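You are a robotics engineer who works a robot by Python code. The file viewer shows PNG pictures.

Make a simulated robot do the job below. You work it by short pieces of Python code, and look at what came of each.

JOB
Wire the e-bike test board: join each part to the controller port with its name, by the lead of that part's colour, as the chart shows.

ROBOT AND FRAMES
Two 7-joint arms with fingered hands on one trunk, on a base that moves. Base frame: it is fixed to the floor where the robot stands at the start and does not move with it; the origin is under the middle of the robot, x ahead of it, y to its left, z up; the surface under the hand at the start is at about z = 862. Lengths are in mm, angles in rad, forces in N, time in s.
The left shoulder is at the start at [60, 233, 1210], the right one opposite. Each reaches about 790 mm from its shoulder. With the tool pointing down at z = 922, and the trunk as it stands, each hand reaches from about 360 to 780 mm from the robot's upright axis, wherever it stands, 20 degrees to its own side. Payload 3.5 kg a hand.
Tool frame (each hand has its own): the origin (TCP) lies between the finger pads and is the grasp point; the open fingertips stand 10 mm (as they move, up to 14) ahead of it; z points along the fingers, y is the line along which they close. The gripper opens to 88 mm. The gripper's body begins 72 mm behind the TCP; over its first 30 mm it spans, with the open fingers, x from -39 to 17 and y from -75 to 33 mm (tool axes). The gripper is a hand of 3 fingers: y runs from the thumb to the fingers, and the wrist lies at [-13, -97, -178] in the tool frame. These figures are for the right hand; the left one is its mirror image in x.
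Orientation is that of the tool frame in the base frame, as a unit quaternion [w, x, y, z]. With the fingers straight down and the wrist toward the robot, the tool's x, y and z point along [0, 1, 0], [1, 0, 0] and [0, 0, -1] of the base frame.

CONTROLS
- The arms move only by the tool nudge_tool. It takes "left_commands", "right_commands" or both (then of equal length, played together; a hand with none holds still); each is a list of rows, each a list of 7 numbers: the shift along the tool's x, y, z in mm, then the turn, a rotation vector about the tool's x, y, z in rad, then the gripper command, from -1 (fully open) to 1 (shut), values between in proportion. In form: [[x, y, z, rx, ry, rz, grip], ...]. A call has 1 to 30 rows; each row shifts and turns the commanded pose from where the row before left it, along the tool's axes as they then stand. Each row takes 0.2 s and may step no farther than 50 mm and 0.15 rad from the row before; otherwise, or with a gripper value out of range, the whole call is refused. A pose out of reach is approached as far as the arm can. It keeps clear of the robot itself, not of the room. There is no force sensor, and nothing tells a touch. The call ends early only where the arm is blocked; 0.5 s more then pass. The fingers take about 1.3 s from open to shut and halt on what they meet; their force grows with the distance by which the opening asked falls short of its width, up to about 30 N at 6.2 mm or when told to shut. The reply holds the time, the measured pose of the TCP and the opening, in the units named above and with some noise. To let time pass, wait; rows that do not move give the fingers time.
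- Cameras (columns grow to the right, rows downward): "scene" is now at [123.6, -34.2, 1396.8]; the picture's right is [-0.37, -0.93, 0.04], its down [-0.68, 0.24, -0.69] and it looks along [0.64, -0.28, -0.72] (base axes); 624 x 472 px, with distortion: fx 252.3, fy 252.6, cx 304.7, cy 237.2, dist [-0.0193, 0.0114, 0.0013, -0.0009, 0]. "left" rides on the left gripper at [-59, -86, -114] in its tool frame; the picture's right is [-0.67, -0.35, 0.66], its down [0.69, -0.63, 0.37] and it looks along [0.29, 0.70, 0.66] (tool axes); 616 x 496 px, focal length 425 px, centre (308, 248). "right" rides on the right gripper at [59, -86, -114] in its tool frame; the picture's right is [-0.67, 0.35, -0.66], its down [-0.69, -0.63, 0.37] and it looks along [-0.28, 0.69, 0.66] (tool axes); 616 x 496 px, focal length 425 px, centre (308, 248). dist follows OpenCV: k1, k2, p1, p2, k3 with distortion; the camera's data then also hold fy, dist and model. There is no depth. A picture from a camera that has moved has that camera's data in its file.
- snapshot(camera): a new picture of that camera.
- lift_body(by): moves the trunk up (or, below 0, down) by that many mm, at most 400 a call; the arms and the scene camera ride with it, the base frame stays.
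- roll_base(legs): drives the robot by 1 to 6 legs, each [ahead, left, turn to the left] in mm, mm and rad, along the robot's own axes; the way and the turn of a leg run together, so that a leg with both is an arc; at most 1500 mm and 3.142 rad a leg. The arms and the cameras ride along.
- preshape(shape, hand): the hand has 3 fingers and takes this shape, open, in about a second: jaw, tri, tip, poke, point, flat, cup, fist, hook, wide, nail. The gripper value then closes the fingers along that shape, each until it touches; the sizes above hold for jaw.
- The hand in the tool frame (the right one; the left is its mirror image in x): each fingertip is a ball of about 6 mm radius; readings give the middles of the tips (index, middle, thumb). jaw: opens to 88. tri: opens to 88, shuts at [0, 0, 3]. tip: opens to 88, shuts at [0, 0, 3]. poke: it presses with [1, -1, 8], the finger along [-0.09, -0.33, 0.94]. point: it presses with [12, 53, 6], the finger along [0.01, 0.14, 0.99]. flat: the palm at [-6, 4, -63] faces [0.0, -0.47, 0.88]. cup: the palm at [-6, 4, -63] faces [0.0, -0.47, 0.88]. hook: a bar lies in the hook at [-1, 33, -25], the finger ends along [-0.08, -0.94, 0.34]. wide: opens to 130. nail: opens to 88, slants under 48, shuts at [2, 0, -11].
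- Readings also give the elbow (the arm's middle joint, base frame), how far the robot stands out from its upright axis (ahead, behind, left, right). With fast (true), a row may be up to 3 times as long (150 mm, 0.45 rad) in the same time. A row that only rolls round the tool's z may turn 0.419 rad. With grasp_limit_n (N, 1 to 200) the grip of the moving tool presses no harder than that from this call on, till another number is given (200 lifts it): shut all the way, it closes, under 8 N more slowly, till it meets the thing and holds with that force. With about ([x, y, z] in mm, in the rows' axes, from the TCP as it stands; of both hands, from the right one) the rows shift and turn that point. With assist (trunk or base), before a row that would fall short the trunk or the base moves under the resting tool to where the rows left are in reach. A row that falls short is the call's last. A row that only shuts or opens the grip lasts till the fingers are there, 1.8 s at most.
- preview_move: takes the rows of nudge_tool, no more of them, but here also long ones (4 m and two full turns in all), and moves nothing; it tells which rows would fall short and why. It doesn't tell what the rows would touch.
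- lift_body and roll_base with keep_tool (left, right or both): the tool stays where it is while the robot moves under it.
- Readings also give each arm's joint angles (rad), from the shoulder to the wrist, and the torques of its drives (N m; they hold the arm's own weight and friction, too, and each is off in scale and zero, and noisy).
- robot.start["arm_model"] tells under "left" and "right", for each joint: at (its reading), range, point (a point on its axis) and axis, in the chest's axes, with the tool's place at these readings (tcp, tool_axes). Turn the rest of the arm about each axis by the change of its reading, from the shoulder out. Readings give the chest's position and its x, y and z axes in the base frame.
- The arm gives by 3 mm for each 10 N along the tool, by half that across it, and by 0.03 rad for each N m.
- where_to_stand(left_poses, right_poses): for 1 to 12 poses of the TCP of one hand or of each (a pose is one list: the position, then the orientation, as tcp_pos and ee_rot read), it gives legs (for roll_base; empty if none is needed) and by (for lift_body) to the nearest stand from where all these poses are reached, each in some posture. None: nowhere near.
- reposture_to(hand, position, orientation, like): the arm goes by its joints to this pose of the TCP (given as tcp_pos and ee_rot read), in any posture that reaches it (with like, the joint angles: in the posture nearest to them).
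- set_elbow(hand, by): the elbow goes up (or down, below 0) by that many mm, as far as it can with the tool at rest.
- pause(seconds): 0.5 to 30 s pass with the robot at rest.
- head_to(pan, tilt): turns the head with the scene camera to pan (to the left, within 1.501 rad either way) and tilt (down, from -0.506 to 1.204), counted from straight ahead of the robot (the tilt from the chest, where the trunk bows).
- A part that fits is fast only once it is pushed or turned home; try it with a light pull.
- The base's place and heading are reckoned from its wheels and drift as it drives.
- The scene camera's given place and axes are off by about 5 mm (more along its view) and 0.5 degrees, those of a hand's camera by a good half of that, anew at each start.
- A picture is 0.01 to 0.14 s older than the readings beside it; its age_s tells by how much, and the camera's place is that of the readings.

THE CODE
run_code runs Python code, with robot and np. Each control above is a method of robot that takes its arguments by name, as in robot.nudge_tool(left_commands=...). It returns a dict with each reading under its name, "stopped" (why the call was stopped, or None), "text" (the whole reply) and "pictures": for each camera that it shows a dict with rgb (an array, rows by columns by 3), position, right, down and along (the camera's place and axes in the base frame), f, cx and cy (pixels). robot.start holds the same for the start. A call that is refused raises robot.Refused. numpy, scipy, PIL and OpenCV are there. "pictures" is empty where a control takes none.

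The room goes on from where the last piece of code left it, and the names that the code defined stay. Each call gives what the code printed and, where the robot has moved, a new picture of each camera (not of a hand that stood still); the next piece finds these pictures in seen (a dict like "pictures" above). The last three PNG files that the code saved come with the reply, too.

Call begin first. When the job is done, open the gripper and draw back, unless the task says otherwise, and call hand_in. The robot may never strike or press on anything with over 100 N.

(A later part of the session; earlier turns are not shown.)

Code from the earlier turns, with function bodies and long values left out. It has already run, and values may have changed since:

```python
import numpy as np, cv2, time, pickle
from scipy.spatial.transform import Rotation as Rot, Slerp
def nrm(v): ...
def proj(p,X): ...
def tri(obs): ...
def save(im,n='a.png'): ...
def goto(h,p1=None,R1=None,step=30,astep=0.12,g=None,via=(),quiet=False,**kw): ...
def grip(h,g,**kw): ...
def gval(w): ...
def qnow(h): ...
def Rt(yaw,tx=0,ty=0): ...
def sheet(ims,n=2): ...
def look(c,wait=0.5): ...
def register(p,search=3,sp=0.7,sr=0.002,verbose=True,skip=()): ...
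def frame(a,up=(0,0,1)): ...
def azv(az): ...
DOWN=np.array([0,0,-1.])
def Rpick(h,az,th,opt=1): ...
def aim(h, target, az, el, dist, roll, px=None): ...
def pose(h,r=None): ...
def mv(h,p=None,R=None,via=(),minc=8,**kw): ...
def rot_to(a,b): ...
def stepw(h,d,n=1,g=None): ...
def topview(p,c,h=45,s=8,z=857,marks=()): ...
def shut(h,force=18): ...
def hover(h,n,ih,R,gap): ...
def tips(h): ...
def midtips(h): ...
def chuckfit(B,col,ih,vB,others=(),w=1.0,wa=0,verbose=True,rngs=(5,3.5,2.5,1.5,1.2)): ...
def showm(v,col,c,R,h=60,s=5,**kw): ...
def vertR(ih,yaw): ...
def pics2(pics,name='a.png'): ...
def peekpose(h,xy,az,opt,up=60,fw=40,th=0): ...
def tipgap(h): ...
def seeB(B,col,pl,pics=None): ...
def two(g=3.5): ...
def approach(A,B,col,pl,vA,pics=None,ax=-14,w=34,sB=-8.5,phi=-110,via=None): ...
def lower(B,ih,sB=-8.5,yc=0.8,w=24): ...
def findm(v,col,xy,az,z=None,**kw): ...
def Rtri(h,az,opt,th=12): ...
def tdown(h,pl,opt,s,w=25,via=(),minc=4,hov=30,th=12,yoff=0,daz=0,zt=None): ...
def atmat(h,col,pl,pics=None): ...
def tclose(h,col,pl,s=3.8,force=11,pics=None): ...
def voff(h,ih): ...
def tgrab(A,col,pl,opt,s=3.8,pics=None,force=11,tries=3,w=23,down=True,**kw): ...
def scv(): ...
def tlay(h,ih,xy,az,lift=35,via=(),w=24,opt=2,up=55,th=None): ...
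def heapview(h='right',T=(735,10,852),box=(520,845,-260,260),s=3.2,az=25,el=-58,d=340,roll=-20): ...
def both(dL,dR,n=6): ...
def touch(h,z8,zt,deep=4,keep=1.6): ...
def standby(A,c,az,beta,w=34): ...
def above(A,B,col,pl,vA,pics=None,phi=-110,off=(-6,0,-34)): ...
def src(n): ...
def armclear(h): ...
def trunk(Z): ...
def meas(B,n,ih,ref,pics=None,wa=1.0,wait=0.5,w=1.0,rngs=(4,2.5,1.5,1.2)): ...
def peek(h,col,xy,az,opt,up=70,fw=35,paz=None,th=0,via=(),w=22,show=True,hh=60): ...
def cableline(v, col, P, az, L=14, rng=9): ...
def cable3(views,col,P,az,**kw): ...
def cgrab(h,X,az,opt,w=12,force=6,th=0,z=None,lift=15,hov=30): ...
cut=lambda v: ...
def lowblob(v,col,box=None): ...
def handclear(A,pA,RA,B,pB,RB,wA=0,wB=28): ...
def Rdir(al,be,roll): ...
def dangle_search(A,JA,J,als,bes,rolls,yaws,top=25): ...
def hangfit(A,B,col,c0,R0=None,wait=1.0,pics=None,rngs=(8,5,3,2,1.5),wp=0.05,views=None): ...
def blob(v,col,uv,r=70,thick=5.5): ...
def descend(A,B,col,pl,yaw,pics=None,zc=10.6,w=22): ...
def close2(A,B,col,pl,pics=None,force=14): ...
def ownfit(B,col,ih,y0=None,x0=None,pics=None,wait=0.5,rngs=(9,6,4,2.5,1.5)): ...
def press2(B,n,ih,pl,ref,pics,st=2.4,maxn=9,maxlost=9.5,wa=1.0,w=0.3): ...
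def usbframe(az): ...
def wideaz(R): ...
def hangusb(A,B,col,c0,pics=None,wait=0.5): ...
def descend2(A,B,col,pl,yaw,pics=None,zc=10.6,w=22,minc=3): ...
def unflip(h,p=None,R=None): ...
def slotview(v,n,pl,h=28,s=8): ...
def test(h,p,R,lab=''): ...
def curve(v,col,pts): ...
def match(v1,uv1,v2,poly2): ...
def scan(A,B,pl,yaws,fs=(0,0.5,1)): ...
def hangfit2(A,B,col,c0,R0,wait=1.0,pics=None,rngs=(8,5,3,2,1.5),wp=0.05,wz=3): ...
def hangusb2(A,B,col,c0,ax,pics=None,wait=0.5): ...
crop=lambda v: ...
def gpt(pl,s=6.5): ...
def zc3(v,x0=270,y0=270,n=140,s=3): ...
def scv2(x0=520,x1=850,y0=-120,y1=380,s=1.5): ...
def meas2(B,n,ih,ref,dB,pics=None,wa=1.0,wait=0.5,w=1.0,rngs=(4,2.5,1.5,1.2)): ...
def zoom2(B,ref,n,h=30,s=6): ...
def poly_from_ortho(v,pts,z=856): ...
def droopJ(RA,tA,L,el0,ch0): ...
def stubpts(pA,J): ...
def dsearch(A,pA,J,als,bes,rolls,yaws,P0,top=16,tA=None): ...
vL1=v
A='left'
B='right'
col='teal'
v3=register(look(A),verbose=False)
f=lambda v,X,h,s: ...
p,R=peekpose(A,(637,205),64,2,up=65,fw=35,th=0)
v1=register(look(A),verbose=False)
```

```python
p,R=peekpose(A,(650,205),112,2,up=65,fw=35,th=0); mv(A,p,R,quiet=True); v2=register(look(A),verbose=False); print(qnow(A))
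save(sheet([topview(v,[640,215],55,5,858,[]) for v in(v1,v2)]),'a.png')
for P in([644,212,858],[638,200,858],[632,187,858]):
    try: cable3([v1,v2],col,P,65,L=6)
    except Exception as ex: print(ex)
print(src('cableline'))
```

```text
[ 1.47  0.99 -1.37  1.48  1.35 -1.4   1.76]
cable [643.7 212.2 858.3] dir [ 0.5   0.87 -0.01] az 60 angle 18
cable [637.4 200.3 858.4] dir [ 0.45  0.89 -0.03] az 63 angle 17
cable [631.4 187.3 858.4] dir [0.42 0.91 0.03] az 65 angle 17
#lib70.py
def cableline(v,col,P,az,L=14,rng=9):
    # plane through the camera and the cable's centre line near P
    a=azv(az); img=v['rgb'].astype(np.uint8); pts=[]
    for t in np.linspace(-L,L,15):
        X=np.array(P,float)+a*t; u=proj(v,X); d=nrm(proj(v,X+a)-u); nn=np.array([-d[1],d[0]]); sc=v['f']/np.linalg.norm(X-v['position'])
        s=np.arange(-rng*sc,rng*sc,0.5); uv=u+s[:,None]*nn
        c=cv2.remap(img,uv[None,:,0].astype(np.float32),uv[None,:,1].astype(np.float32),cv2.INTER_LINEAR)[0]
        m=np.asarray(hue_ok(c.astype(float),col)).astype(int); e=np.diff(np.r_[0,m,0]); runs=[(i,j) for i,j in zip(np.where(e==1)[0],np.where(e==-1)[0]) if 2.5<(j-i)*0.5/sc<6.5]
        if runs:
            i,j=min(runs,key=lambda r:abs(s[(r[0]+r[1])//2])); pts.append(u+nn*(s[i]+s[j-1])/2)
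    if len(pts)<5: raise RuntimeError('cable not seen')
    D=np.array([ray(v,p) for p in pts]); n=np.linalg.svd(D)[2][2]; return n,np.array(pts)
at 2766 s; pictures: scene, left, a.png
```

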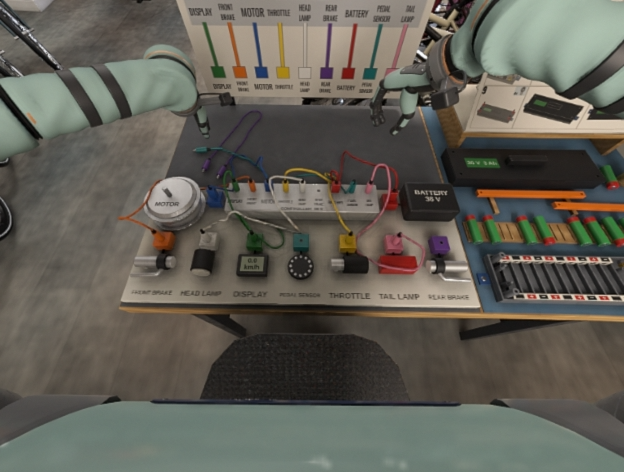

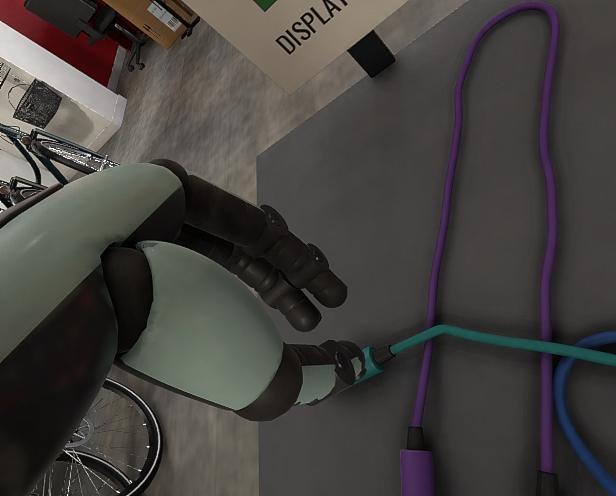

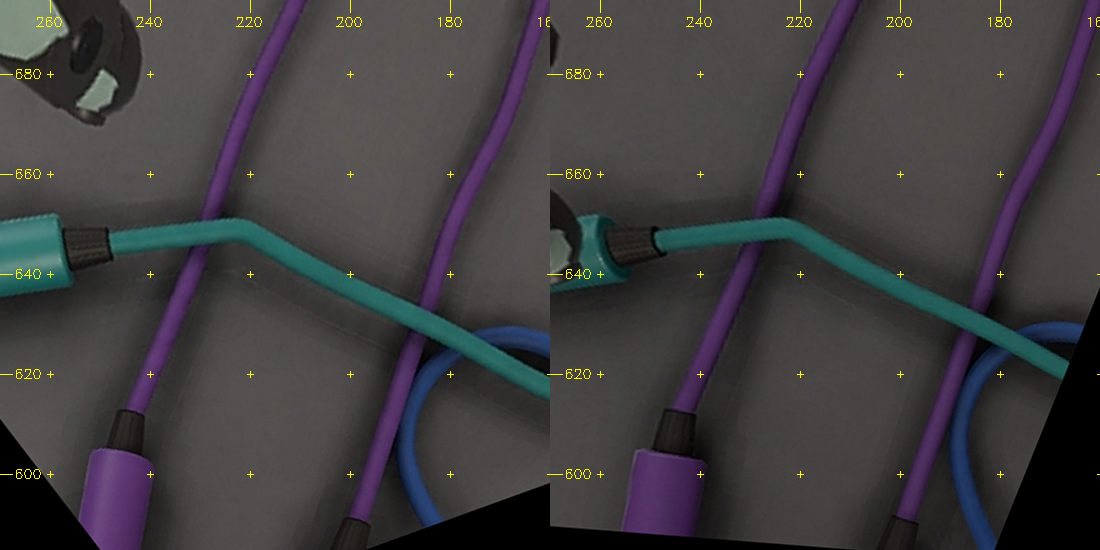

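```python
p,R=peekpose(A,(637,205),64,2,up=55,fw=10,th=0); mv(A,p,R,quiet=True)
cgrab(A,[636.8,200.8,858],63,2,w=13,force=5,th=0,lift=18)
```

```text
touch at 861.6 over 5.0 now 861.1
   down err [ 1.03 -1.19  0.5 ] [ 1.28  0.96 -1.27  1.35  1.51 -0.8   0.48]
width 0.1 [[-9.7, 2.5, 2.8], [7.5, 1.3, 4.9], [-1.0, -7.7, 3.6]]
w 0.1 i [-9.7  2.5  2.8] m [7.5 1.3 4.9] t [-0.1 -8.5  3.6]
at 2777 s; pictures: scene, left, b.png
```

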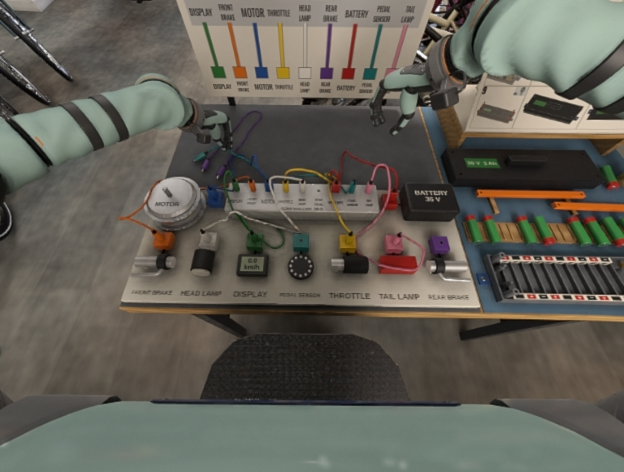

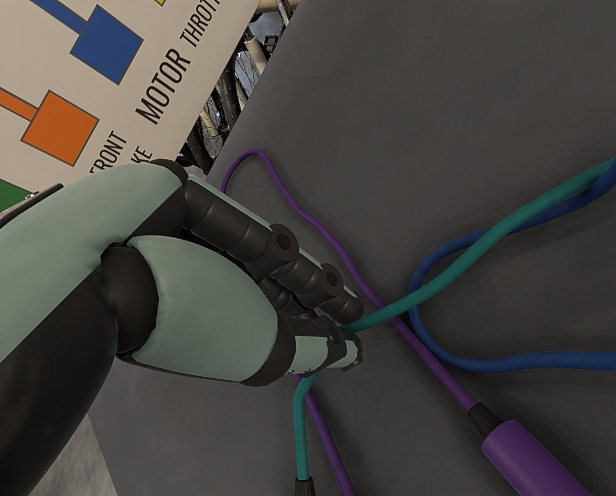

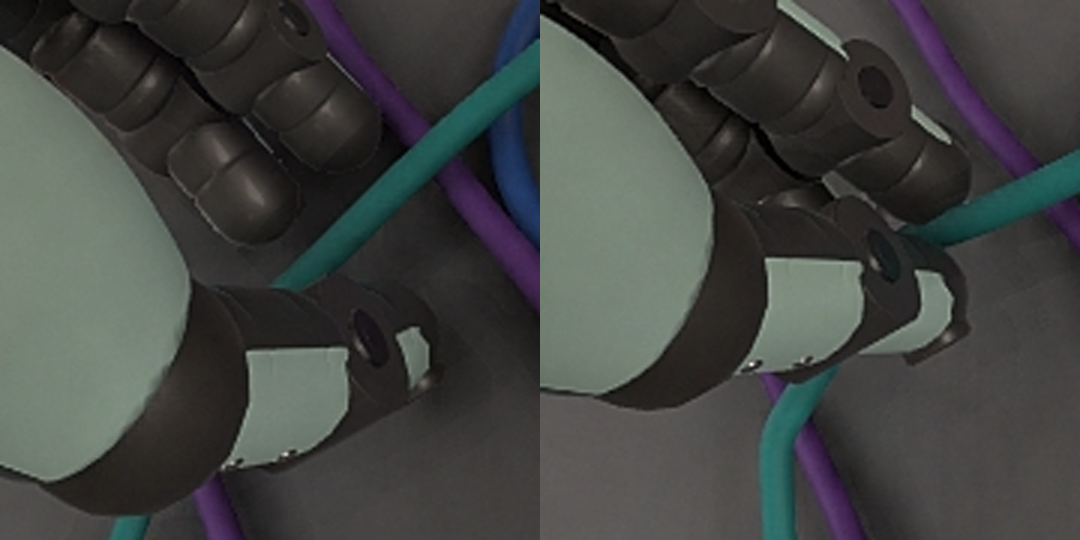

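```python
p,R=pose(A); goto(A,p+[5,-10,45],R,step=10,quiet=True)
mv(A,[675,110,945],R,step=14,quiet=True)
mv(A,[670,20,965],Rpick(A,30,0,2),step=14,quiet=True); print(tips(A),qnow(A))
sc=look('scene'); vR=look('right')
```

```text
w 0.1 i [-9.7  2.5  2.8] m [6.9 2.  3.8] t [-0.1 -8.5  3.6] [ 1.56  0.45 -1.04  0.74  2.   -1.25 -0.2 ]
at 2785 s; pictures: scene, left
```

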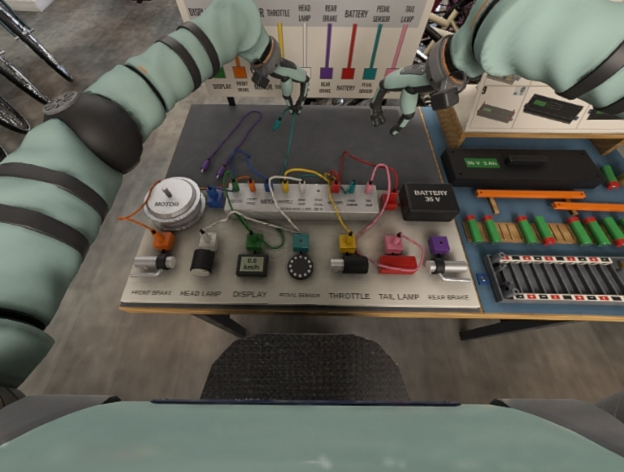

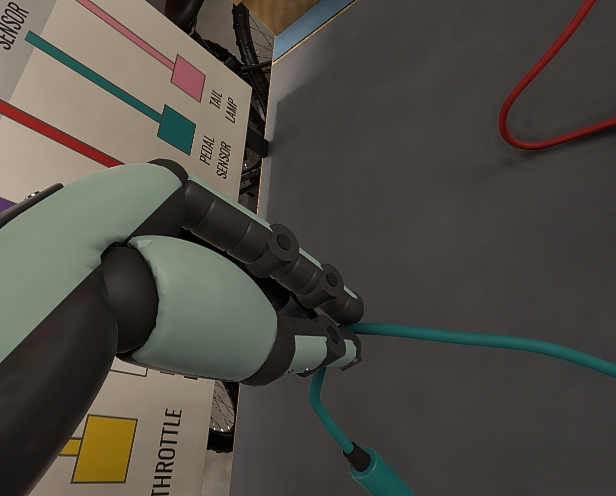

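```python
mv(A,[610,20,1010],Rpick(A,20,0,2),step=16,quiet=True)
trunk(1178)
mv(A,[530,10,1045],Rdir(-55,64,52),step=14,astep=0.09,quiet=True); print(tips(A),qnow(A))
grip(B,gval(28)); mv(B,[590,-100,1035],Rt(70),quiet=True); print(qnow(B))
vB=register(look(B,1.0),verbose=False); vA=register(look(A,0),verbose=False)
```

```text
trunk [   6.  -11. 1176.] (186.9, 'arm7', 'axle') (207.5, 'arm12', 'stand')
w 0.1 i [-9.7  2.5  2.8] m [6.9 2.  3.8] t [-0.3 -7.1  3.2] [ 1.22  0.72 -0.76  1.5   2.25 -1.3  -0.82]
[ 1.41  0.78 -0.95  1.27  2.11 -1.41 -0.1 ]
at 2795 s; pictures: scene, right, left
```

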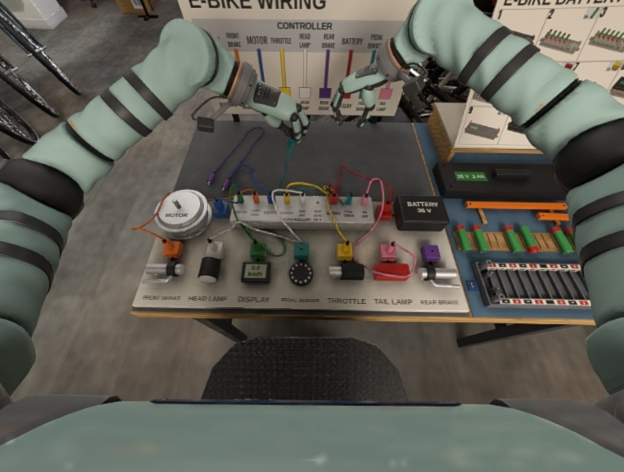

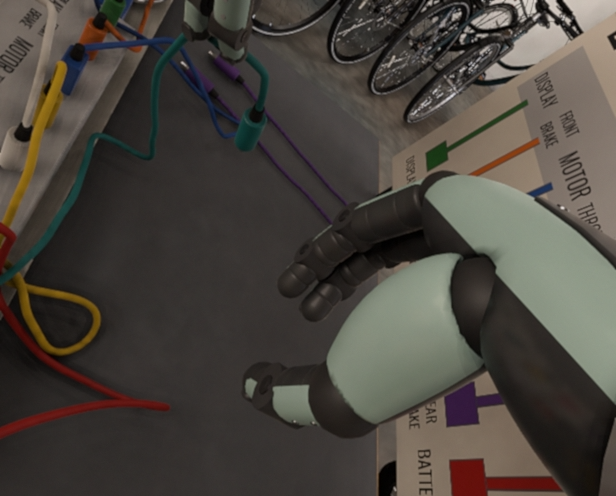

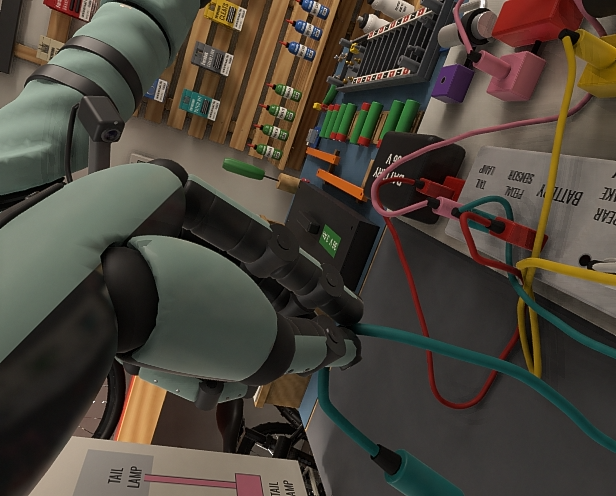

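```python
J,e=tri([(vB,np.array([259.,107])),(vA,np.array([377.,452]))]); print(J,e,J-pose(A)[0])
pics=[]; ih,pl=hangfit(A,B,col,J-[0,0,23],pics=pics); scan(A,B,pl,[70,80,94,104],fs=(0,)); save(sheet(pics),'a.png')
```

```text
[ 566.78   22.44 1012.9 ] [array([0.4, 0. ]), array([ 0.4, -0.4])] [ 35.81  11.54 -31.7 ]
   at [574.2  31.1 988.8] [0.33, 0.22, -0.92] in B [ 59.5 115.9  43.3] [-0.24, 0.33, 0.91] sc [44, 44]
70 [(6, 'mtip', 'thenar')]
80 [(8, 'mtip', 'thenar')]
94 [(14, 'mtip', 'thenar')]
104 [(12, 'tmcp', 'imcp')]
at 2796 s; pictures: scene, a.png
```

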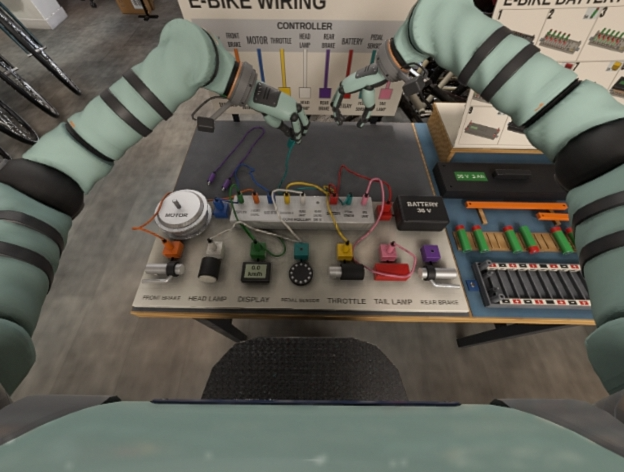

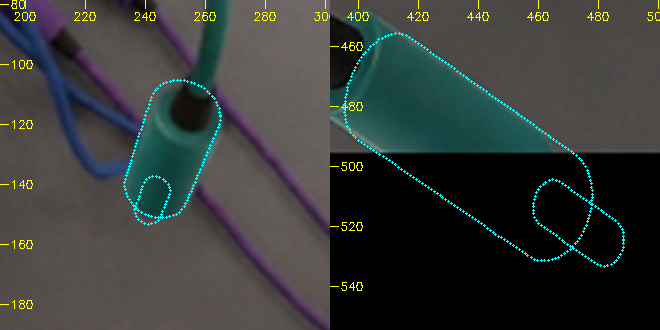

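```python
scan(A,B,pl,[60,80,94,104,112],fs=(0,0.4,0.7,1)); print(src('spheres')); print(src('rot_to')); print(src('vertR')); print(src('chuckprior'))
```

```text
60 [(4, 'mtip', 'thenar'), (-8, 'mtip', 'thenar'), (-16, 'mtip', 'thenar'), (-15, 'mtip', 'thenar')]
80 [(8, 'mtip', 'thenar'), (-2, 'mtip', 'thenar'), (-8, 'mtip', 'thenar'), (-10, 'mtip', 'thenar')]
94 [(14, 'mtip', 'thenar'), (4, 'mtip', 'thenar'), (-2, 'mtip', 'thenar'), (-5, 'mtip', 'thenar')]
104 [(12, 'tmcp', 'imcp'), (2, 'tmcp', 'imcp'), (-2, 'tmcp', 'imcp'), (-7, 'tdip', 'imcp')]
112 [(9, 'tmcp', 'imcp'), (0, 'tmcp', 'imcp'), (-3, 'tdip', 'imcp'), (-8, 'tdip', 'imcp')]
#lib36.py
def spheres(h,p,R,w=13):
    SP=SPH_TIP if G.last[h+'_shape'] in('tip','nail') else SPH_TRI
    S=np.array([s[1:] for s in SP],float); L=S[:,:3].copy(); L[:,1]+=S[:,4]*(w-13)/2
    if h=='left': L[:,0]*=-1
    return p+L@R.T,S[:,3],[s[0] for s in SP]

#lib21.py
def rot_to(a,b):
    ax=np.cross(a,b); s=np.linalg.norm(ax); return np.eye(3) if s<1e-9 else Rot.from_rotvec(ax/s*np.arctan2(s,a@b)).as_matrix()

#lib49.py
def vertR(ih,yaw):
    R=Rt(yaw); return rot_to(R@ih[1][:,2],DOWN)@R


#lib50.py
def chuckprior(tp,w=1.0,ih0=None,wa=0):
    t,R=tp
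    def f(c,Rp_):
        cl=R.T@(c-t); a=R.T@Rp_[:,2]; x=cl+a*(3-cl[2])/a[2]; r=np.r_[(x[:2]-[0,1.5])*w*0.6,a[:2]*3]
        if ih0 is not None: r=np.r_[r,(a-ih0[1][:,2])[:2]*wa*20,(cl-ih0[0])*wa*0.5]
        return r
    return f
at 2796 s; pictures: none, as the robot has not moved
```

```python
code='''
def partR(pl,yaw,f):
    return Rot.from_rotvec(Rot.from_matrix(rot_to(DOWN,pl[1][:,2])).as_rotvec()*f).as_matrix()@Rt(yaw)
def descendR(A,B,col,pl,RB,pics=None,zc=10.6,w=22,hov=26):
    def tgt(ih):
        a=ih[1][:,2]; x=ih[0]-a*(zc-3); return x-[0,0.8,3]
    a=pl[1][:,2]; pB=pl[0]-a*(zc-3)-RB@[0,0.8,3]; c=min(handclear(A,*pose(A),B,pB-RB[:,2]*d,RB) for d in(0,20)); print('hand clearance',c)
    if c[0]<3: raise RuntimeError('too close')
    mv(B,pB-RB[:,2]*hov,RB,step=10,minc=3,quiet=True); ih,pl=hangfit(A,B,col,*pl,pics=pics)
    stepw(B,pose(B)[1]@tgt(ih),5); grip(B,gval(w))
    for k in range(3):
        ih,pl=hangfit(A,B,col,*pl,pics=pics,wp=0.2,rngs=(6,4,2.5,1.5),wait=0.5); d=tgt(ih)
        if np.abs(d).max()<1.0 or np.abs(d).max()>7: break
        stepw(B,pose(B)[1]@d*0.8,2)
    return ih,pl
'''
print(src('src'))
exec(code)
RB=partR(pl,96,0.25); mv(B,pl[0]+[28,-22,42],RB,quiet=True,minc=4)
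pics=[]; ih,pl=hangfit(A,B,col,*pl,pics=pics); save(sheet(pics),'a.png'); print(qnow(B))
```

```text
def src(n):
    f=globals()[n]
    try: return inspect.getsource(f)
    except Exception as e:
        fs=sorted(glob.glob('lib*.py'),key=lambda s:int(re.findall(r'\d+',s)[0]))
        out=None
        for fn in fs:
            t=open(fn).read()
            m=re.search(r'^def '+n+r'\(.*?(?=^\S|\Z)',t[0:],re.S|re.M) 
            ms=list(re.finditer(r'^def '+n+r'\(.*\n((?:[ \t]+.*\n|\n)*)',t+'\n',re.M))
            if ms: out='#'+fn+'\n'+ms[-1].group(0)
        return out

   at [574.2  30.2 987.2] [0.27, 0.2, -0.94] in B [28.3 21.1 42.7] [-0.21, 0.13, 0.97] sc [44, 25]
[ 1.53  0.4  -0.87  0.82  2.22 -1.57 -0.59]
at 2799 s; pictures: scene, right, a.png
```

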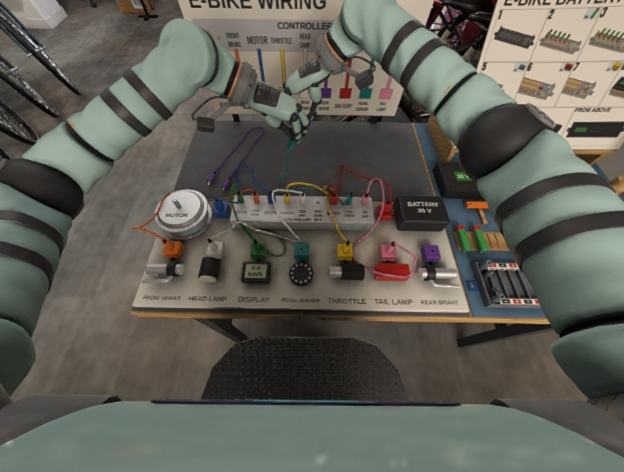

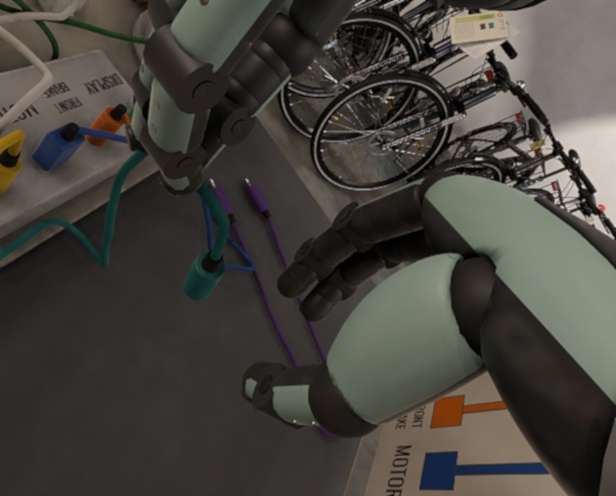

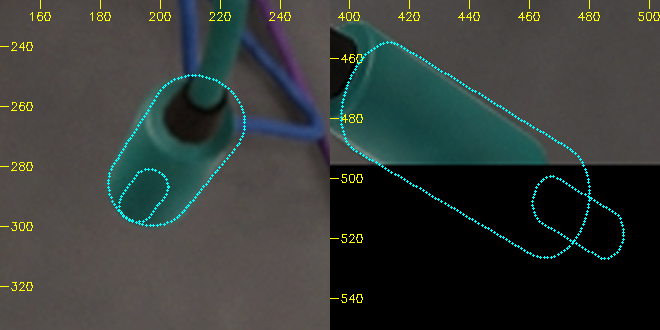

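```python
vB=register(look(B,0),verbose=False); vA=register(look(A,0),verbose=False)
f=lambda v,uv,h,s: crop(np.clip(v['rgb']*1.7,0,255).astype(np.uint8),np.array(uv,float),h,s)
T,e=tri([(vB,np.array([209.,264])),(vA,np.array([394.,463]))]); print(T,e)
J,e=tri([(vB,np.array([214.,256])),(vA,np.array([377.,452]))]); print(J,e)
pics=[]; ih,pl=hangfit(A,B,col,T+pl[1][:,2]*14,pl[1],pics=pics,rngs=(3,2,1.5,1.2),wp=0.3,wait=0)
save(sheet([f(vB,(207,270),55,3),f(vA,(410,450),55,3)]+pics),'a.png')
```

```text
[ 569.4    23.09 1004.17] [array([2.6, 0.9]), array([ 1.6, -2.6])]
[ 567.03   21.31 1011.63] [array([2.7, 0.9]), array([ 1.7, -2.6])]
   at [573.2  28.  991.4] [0.28, 0.15, -0.95] in B [29.  19.2 38.4] [-0.2, 0.07, 0.98] sc [37, 30]
at 2799 s; pictures: a.png
```

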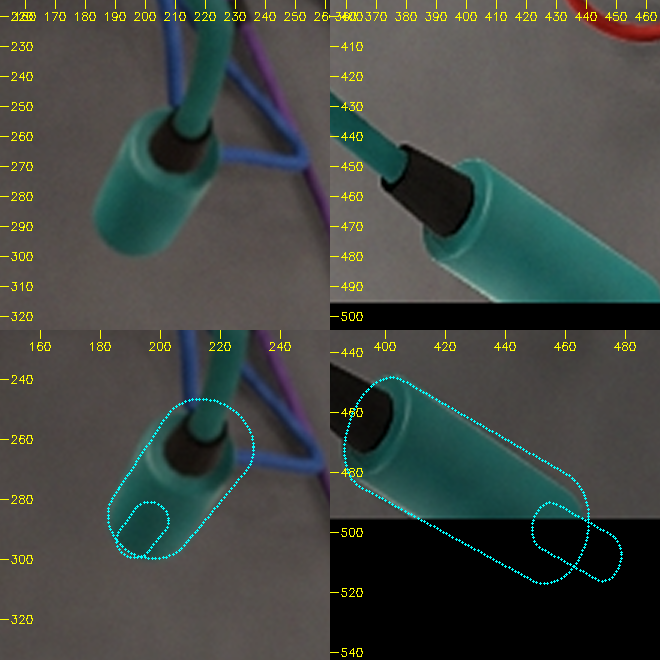

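```python
T2,e=tri([(vB,np.array([194.,287])),(vA,np.array([449.,497]))]); print(T2,e,np.linalg.norm(T2-T),nrm(T2-T),nrm(T2-J))
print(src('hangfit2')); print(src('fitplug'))
```

```text
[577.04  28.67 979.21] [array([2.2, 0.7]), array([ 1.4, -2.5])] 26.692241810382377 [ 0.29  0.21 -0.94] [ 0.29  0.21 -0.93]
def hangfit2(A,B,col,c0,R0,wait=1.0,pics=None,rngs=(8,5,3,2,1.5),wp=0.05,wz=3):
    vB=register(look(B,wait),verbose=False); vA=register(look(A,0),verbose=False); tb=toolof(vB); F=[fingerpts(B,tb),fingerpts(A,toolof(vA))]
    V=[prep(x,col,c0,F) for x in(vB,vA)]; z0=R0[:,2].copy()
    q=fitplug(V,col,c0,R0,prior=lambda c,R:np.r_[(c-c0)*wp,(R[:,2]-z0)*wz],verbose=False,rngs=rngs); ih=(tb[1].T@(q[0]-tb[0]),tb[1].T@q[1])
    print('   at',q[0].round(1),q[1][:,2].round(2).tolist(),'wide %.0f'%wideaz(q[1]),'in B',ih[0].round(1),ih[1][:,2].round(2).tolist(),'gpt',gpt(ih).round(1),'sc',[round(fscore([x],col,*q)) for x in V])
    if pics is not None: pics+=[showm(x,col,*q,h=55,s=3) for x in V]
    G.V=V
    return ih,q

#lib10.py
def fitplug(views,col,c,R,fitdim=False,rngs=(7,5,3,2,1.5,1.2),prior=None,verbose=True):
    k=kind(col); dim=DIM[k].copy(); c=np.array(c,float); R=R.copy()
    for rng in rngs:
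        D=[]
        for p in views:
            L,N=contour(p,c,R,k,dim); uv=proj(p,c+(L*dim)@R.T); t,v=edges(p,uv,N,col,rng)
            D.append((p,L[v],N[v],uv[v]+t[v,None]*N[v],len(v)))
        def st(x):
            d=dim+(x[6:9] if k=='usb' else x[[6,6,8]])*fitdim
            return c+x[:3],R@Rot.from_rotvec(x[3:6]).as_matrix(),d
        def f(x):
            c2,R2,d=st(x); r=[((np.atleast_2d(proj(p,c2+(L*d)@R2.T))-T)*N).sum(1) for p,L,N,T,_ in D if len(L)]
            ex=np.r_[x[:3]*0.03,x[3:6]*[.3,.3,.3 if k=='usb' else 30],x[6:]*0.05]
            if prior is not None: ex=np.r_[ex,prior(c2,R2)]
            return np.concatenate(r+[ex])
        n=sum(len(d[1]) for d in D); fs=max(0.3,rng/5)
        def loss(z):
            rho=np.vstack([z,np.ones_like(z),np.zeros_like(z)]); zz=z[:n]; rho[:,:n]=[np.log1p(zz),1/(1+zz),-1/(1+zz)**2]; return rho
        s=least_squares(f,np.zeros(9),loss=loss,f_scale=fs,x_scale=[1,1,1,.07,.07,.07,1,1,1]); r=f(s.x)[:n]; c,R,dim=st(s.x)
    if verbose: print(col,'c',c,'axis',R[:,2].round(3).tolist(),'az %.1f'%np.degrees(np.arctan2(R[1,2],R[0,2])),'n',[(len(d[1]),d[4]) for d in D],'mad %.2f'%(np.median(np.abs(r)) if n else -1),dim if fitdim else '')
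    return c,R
at 2799 s; pictures: none, as the robot has not moved
```

```python
code=code.replace('hangfit(A,B,col,*pl,pics=pics)','hangfit2(A,B,col,*pl,pics=pics,wp=0.3,rngs=(5,3,2,1.5),wz=20)').replace('hangfit(A,B,col,*pl,pics=pics,wp=0.2,rngs=(6,4,2.5,1.5),wait=0.5)','hangfit2(A,B,col,*pl,pics=pics,wp=0.3,rngs=(5,3,2,1.5),wait=0.5,wz=20)')
exec(code); open('lib90.py','w').write(code)
a=nrm(np.array([0.29,0.21,-0.93])); pl=(T+a*13.3,frame(a,(1,0,0)))
RB=partR(pl,96,0.3); pics=[]; ih,pl=descendR(A,B,col,pl,RB,pics,w=24); pics2(pics)
```

```text
hand clearance (np.float64(7.333289988618631), 'tmcp', 'imcp')
   at [573.5  28.4 990.9] [0.3, 0.24, -0.92] wide 91 in B [-3.1  3.8 36.8] [-0.23, 0.16, 0.96] gpt [-1.6  2.8 30.6] sc [47, 57]
   at [573.8  30.  988.4] [0.31, 0.25, -0.92] wide 91 in B [-1.8  1.  13.2] [-0.25, 0.17, 0.95] gpt [-0.2 -0.1  7. ] sc [63, 25]
   at [575.1  29.2 987.5] [0.31, 0.25, -0.92] wide 91 in B [-3.4  2.8 11.5] [-0.24, 0.17, 0.96] gpt [-1.8  1.7  5.3] sc [71, 12]
   at [574.9  29.  987. ] [0.31, 0.27, -0.91] wide 91 in B [-1.2  2.6 10.5] [-0.25, 0.18, 0.95] gpt [0.5 1.4 4.3] sc [69, 23]
at 2807 s; pictures: scene, right, a.png
```

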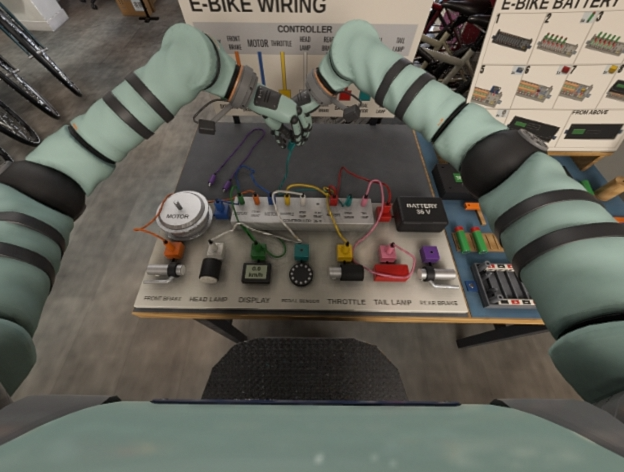

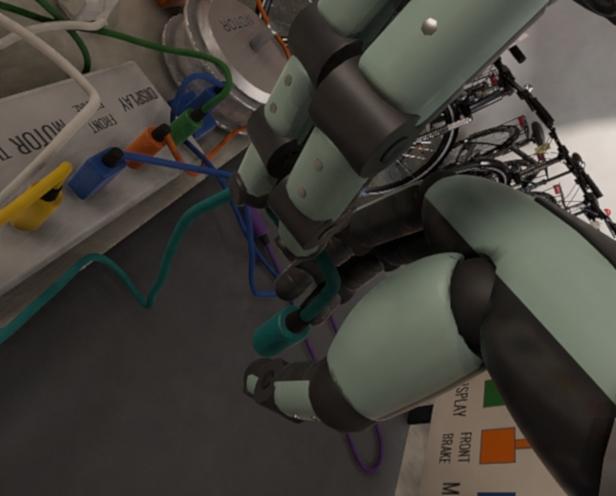

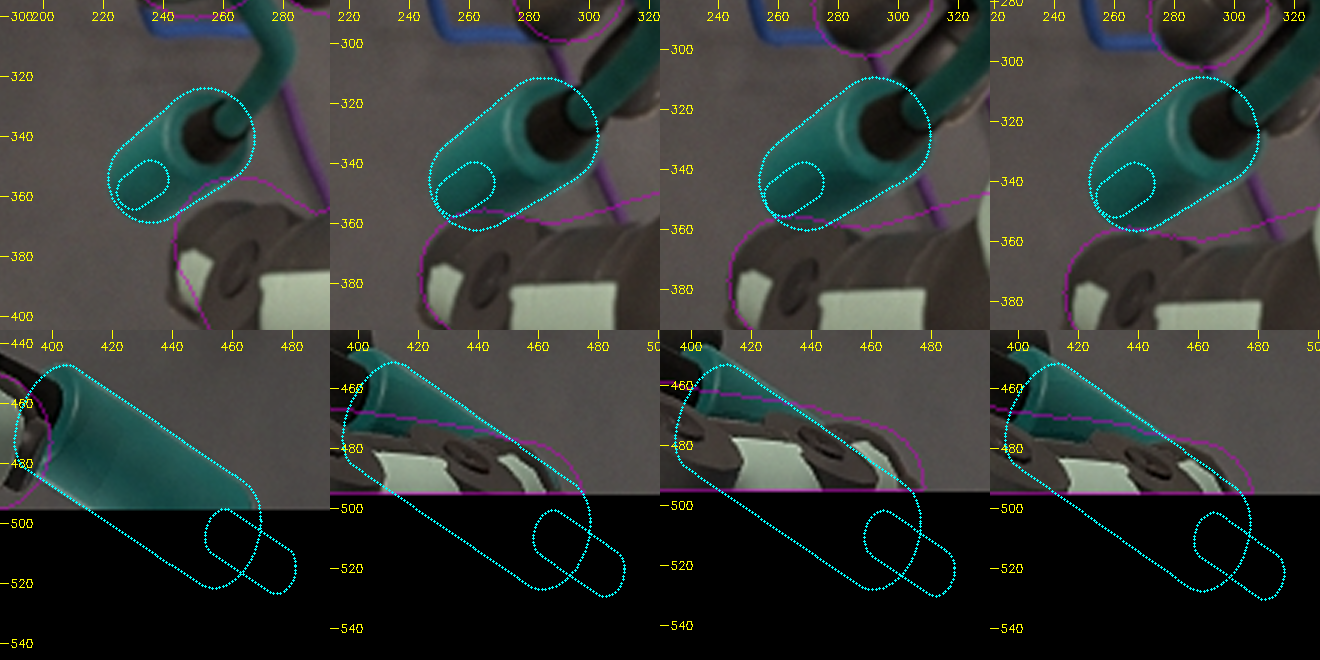

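```python
pl0=(np.array([573.5,28.4,990.9]),frame(nrm(np.array([0.3,0.24,-0.92])),(1,0,0)))
pics=[]; ih,pl=hangfit2(A,B,col,*pl0,pics=pics,wp=1.0,rngs=(3,2,1.5),wait=0,wz=30)
a=ih[1][:,2]; d=ih[0]-a*7.6-[0,0.8,3]; print(d); stepw(B,pose(B)[1]@d,3)
ih,pl=hangfit2(A,B,col,*pl0,pics=pics,wp=1.0,rngs=(3,2,1.5),wait=0.5,wz=30); a=ih[1][:,2]; print(ih[0]-a*7.6-[0,0.8,3]); pics2(pics)
```

```text
at [574.   27.4 989.7] [0.29, 0.25, -0.92] wide 90 in B [-0.4  1.3  7.6] [-0.23, 0.16, 0.96] gpt [1.1 0.3 1.4] sc [65, 35]
[ 1.36 -0.72 -2.65]
   at [573.4  27.4 990.5] [0.28, 0.22, -0.93] wide 89 in B [-1.4  1.8  7.9] [-0.22, 0.14, 0.97] gpt [-0.   0.9  1.7] sc [50, 22]
[ 0.21 -0.08 -2.4 ]
at 2809 s; pictures: scene, a.png
```

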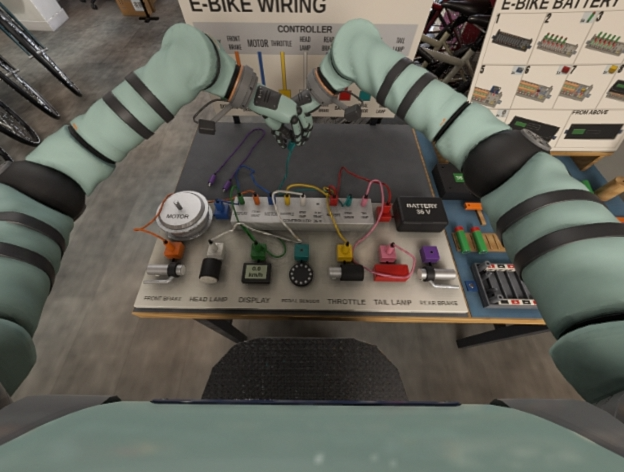

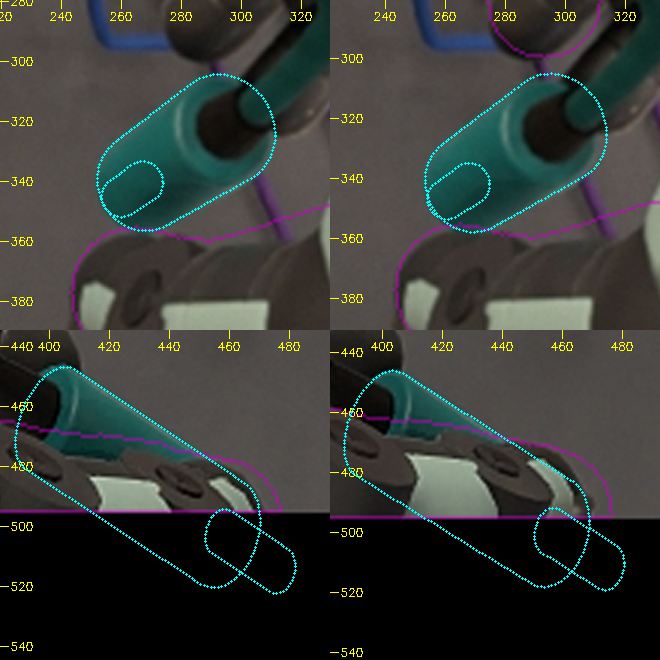

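```python
stepw(B,pose(B)[1]@np.array([0,0,-1.0]),1); shut(B,13); print(tipgap(B))
vB=look(B,0.5); ihB,plB,V=chuckfit(B,col,(np.array([-1,1.5,9.3]),ih[1]),vB,[],w=1,wa=0.1)
ih2,pl2,V2=chuckfit(B,col,(np.array([0,0.5,9.3]),np.eye(3)),vB,[],w=1,wa=0.1)
save(sheet([showm(V[0],col,*plB,h=55,s=4),showm(V2[0],col,*pl2,h=55,s=4),f(look(A,0),(410,450),55,4)],3),'a.png')
```

```text
width 5.2 [[7.0, 7.5, 3.4], [-8.6, 6.9, 3.1], [0.1, -10.2, 2.1]]
(np.float64(17.4), np.float64(-1.4999999999999996))
teal c [573.99  25.3  987.63] axis [0.242, 0.021, -0.97] az 5.1 n [(44, 124)] mad 0.09 
   in B [-2.03  0.54 13.36] [-0.151, -0.057, 0.987] w 5.2
teal c [573.9   25.21 987.89] axis [0.24, 0.012, -0.971] az 2.8 n [(44, 126)] mad 0.08 
   in B [-1.95  0.48 13.09] [-0.148, -0.067, 0.987] w 5.2
at 2812 s; pictures: scene, right, a.png
```

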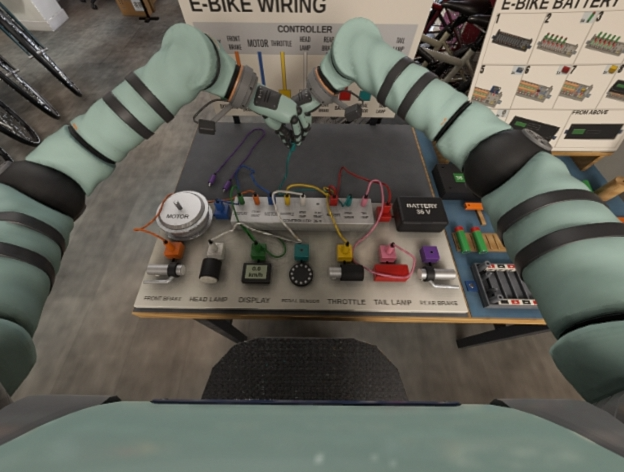

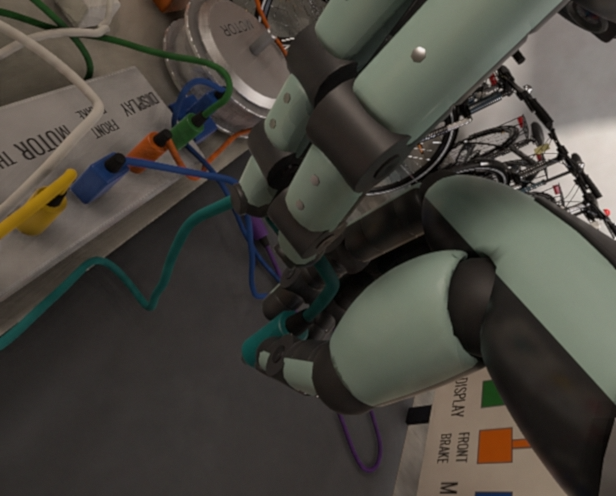

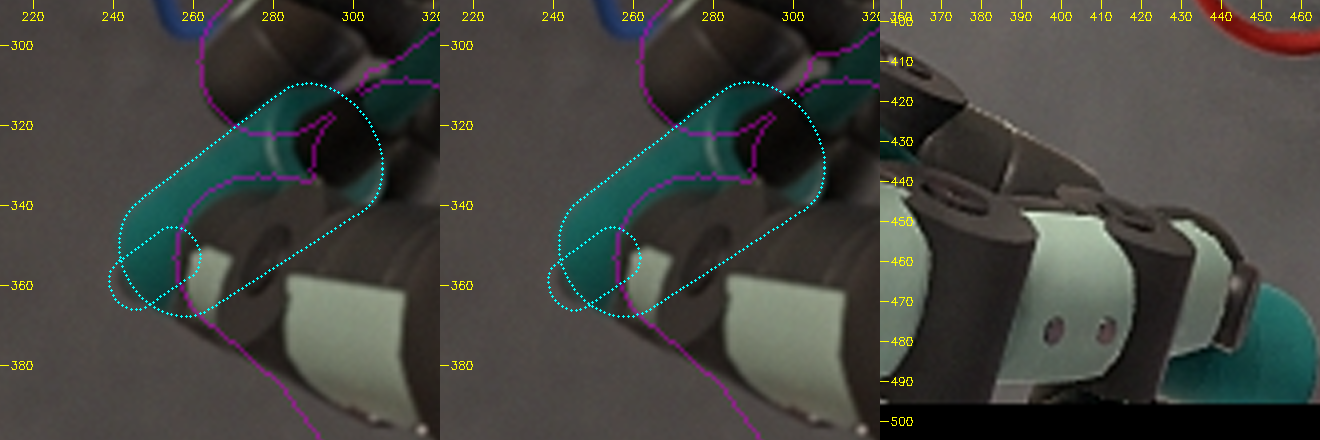

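```python
vB=register(look(B,0),verbose=False); vA=register(look(A,0),verbose=False)
ihB,plB,V=chuckfit(B,col,(np.array([-1,0.5,10.5]),ihB[1]),vB,[vA],w=0.5,wa=0.05)
save(sheet([showm(x,col,*plB,h=55,s=4) for x in V],2),'a.png')
```

```text
teal c [573.03  23.69 989.77] axis [0.244, 0.03, -0.969] az 7.0 n [(44, 127), (24, 143)] mad 0.15 
   in B [-1.12 -0.84 11.04] [-0.154, -0.049, 0.987] w 5.2
at 2812 s; pictures: a.png
```

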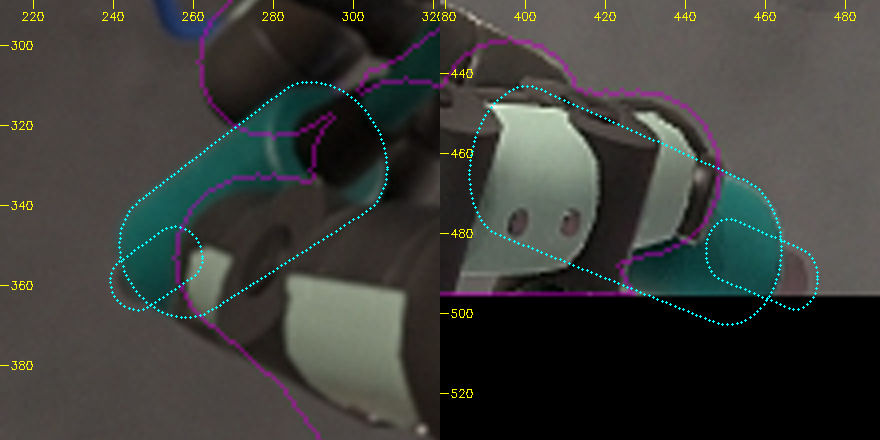

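```python
grip(A,gval(20)); p,R=pose(A); goto(A,p-R[:,2]*45,R,step=10,quiet=True)
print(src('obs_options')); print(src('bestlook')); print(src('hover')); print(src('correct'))
vB=look(B,0.5); ihB2,plB,V=chuckfit(B,col,ihB,vB,[],w=0.3,wa=0.3); print(tipgap(B))
sc=look('scene'); save(crop(np.clip(sc['rgb']*1.3,0,255).astype(np.uint8),proj(sc,np.array([430,10,890.])),70,7),'a.png')
```

```text
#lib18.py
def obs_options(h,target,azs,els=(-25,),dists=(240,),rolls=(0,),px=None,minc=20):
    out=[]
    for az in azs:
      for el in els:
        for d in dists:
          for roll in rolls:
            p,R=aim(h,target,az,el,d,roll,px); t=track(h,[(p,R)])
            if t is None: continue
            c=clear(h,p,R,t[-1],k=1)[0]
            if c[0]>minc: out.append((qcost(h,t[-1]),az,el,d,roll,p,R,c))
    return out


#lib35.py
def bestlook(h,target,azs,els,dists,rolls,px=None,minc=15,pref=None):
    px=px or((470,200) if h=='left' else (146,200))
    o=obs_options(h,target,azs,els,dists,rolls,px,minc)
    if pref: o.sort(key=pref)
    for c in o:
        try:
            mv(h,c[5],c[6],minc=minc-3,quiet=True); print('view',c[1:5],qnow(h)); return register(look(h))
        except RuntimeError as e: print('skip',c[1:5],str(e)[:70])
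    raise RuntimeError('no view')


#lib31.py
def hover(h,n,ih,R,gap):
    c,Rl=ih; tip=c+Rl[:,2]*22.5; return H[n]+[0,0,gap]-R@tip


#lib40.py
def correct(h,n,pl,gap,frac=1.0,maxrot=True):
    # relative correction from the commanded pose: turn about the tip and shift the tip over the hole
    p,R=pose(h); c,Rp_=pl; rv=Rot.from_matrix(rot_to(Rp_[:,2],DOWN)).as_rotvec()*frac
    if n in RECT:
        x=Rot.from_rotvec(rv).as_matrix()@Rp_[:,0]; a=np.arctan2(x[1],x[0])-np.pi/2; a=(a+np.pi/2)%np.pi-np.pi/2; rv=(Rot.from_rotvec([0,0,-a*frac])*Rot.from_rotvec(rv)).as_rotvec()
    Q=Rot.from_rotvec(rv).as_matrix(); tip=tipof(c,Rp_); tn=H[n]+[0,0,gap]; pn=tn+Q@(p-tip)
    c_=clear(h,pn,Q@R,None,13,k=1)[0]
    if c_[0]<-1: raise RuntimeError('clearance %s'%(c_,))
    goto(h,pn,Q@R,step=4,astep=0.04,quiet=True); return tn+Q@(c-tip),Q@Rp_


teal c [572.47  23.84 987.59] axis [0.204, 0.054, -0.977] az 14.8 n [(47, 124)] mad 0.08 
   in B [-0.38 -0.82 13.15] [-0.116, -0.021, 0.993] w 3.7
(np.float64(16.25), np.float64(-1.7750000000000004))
at 2816 s; pictures: scene, left, a.png
```

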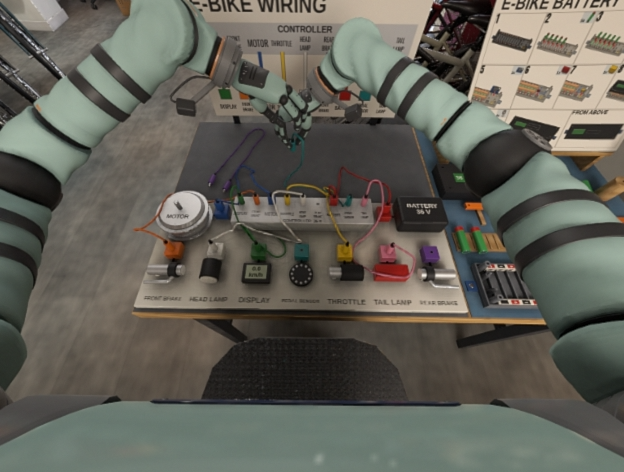

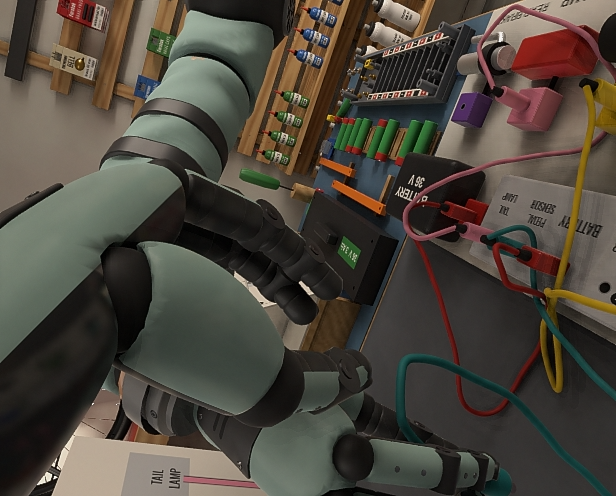

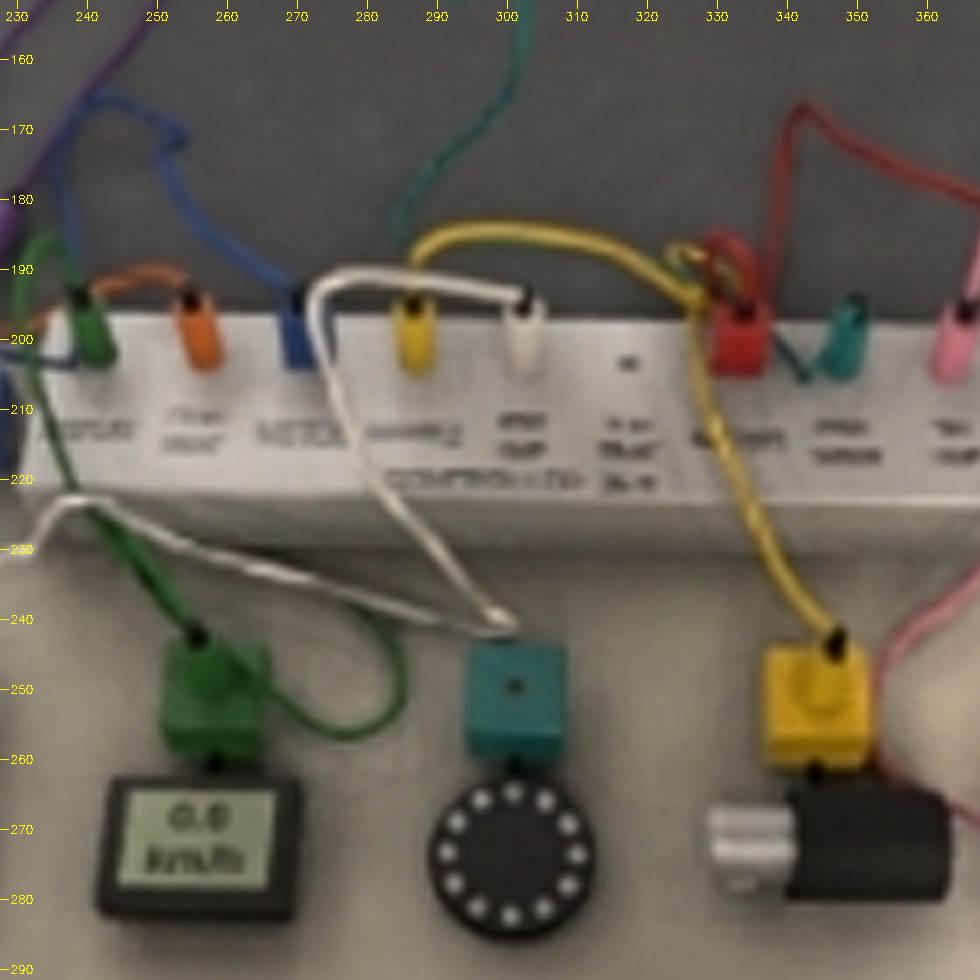

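```python
n='s_teal'; p,R=pose(A); mv(A,[470,190,1075],R,quiet=True,minc=5)
R=vertR(ihB,50)
mv(B,[520,50,1025],vertR(ihB,80),step=12,astep=0.08,quiet=True); trunk(1205)
mv(B,[430,45,1010],vertR(ihB,60),step=12,astep=0.08,quiet=True)
mv(B,hover(B,n,ihB,R,45)+[0,10,0],R,step=10,astep=0.08,quiet=True,minc=2); print(tipgap(B),qnow(B))
sc=look('scene'); save(crop(np.clip(sc['rgb']*1.3,0,255).astype(np.uint8),proj(sc,np.array([430,10,890.])),70,7),'a.png')
```

```text
trunk [  -2.  -11. 1203.] (231.5, 'arm12', 'axle') (195.0, 'arm10', 'rel_c_pink')
(np.float64(15.0), np.float64(-1.4000000000000004)) [ 1.19  0.79 -1.23  2.21  1.18 -1.19  1.26]
at 2827 s; pictures: scene, right, left, a.png
```

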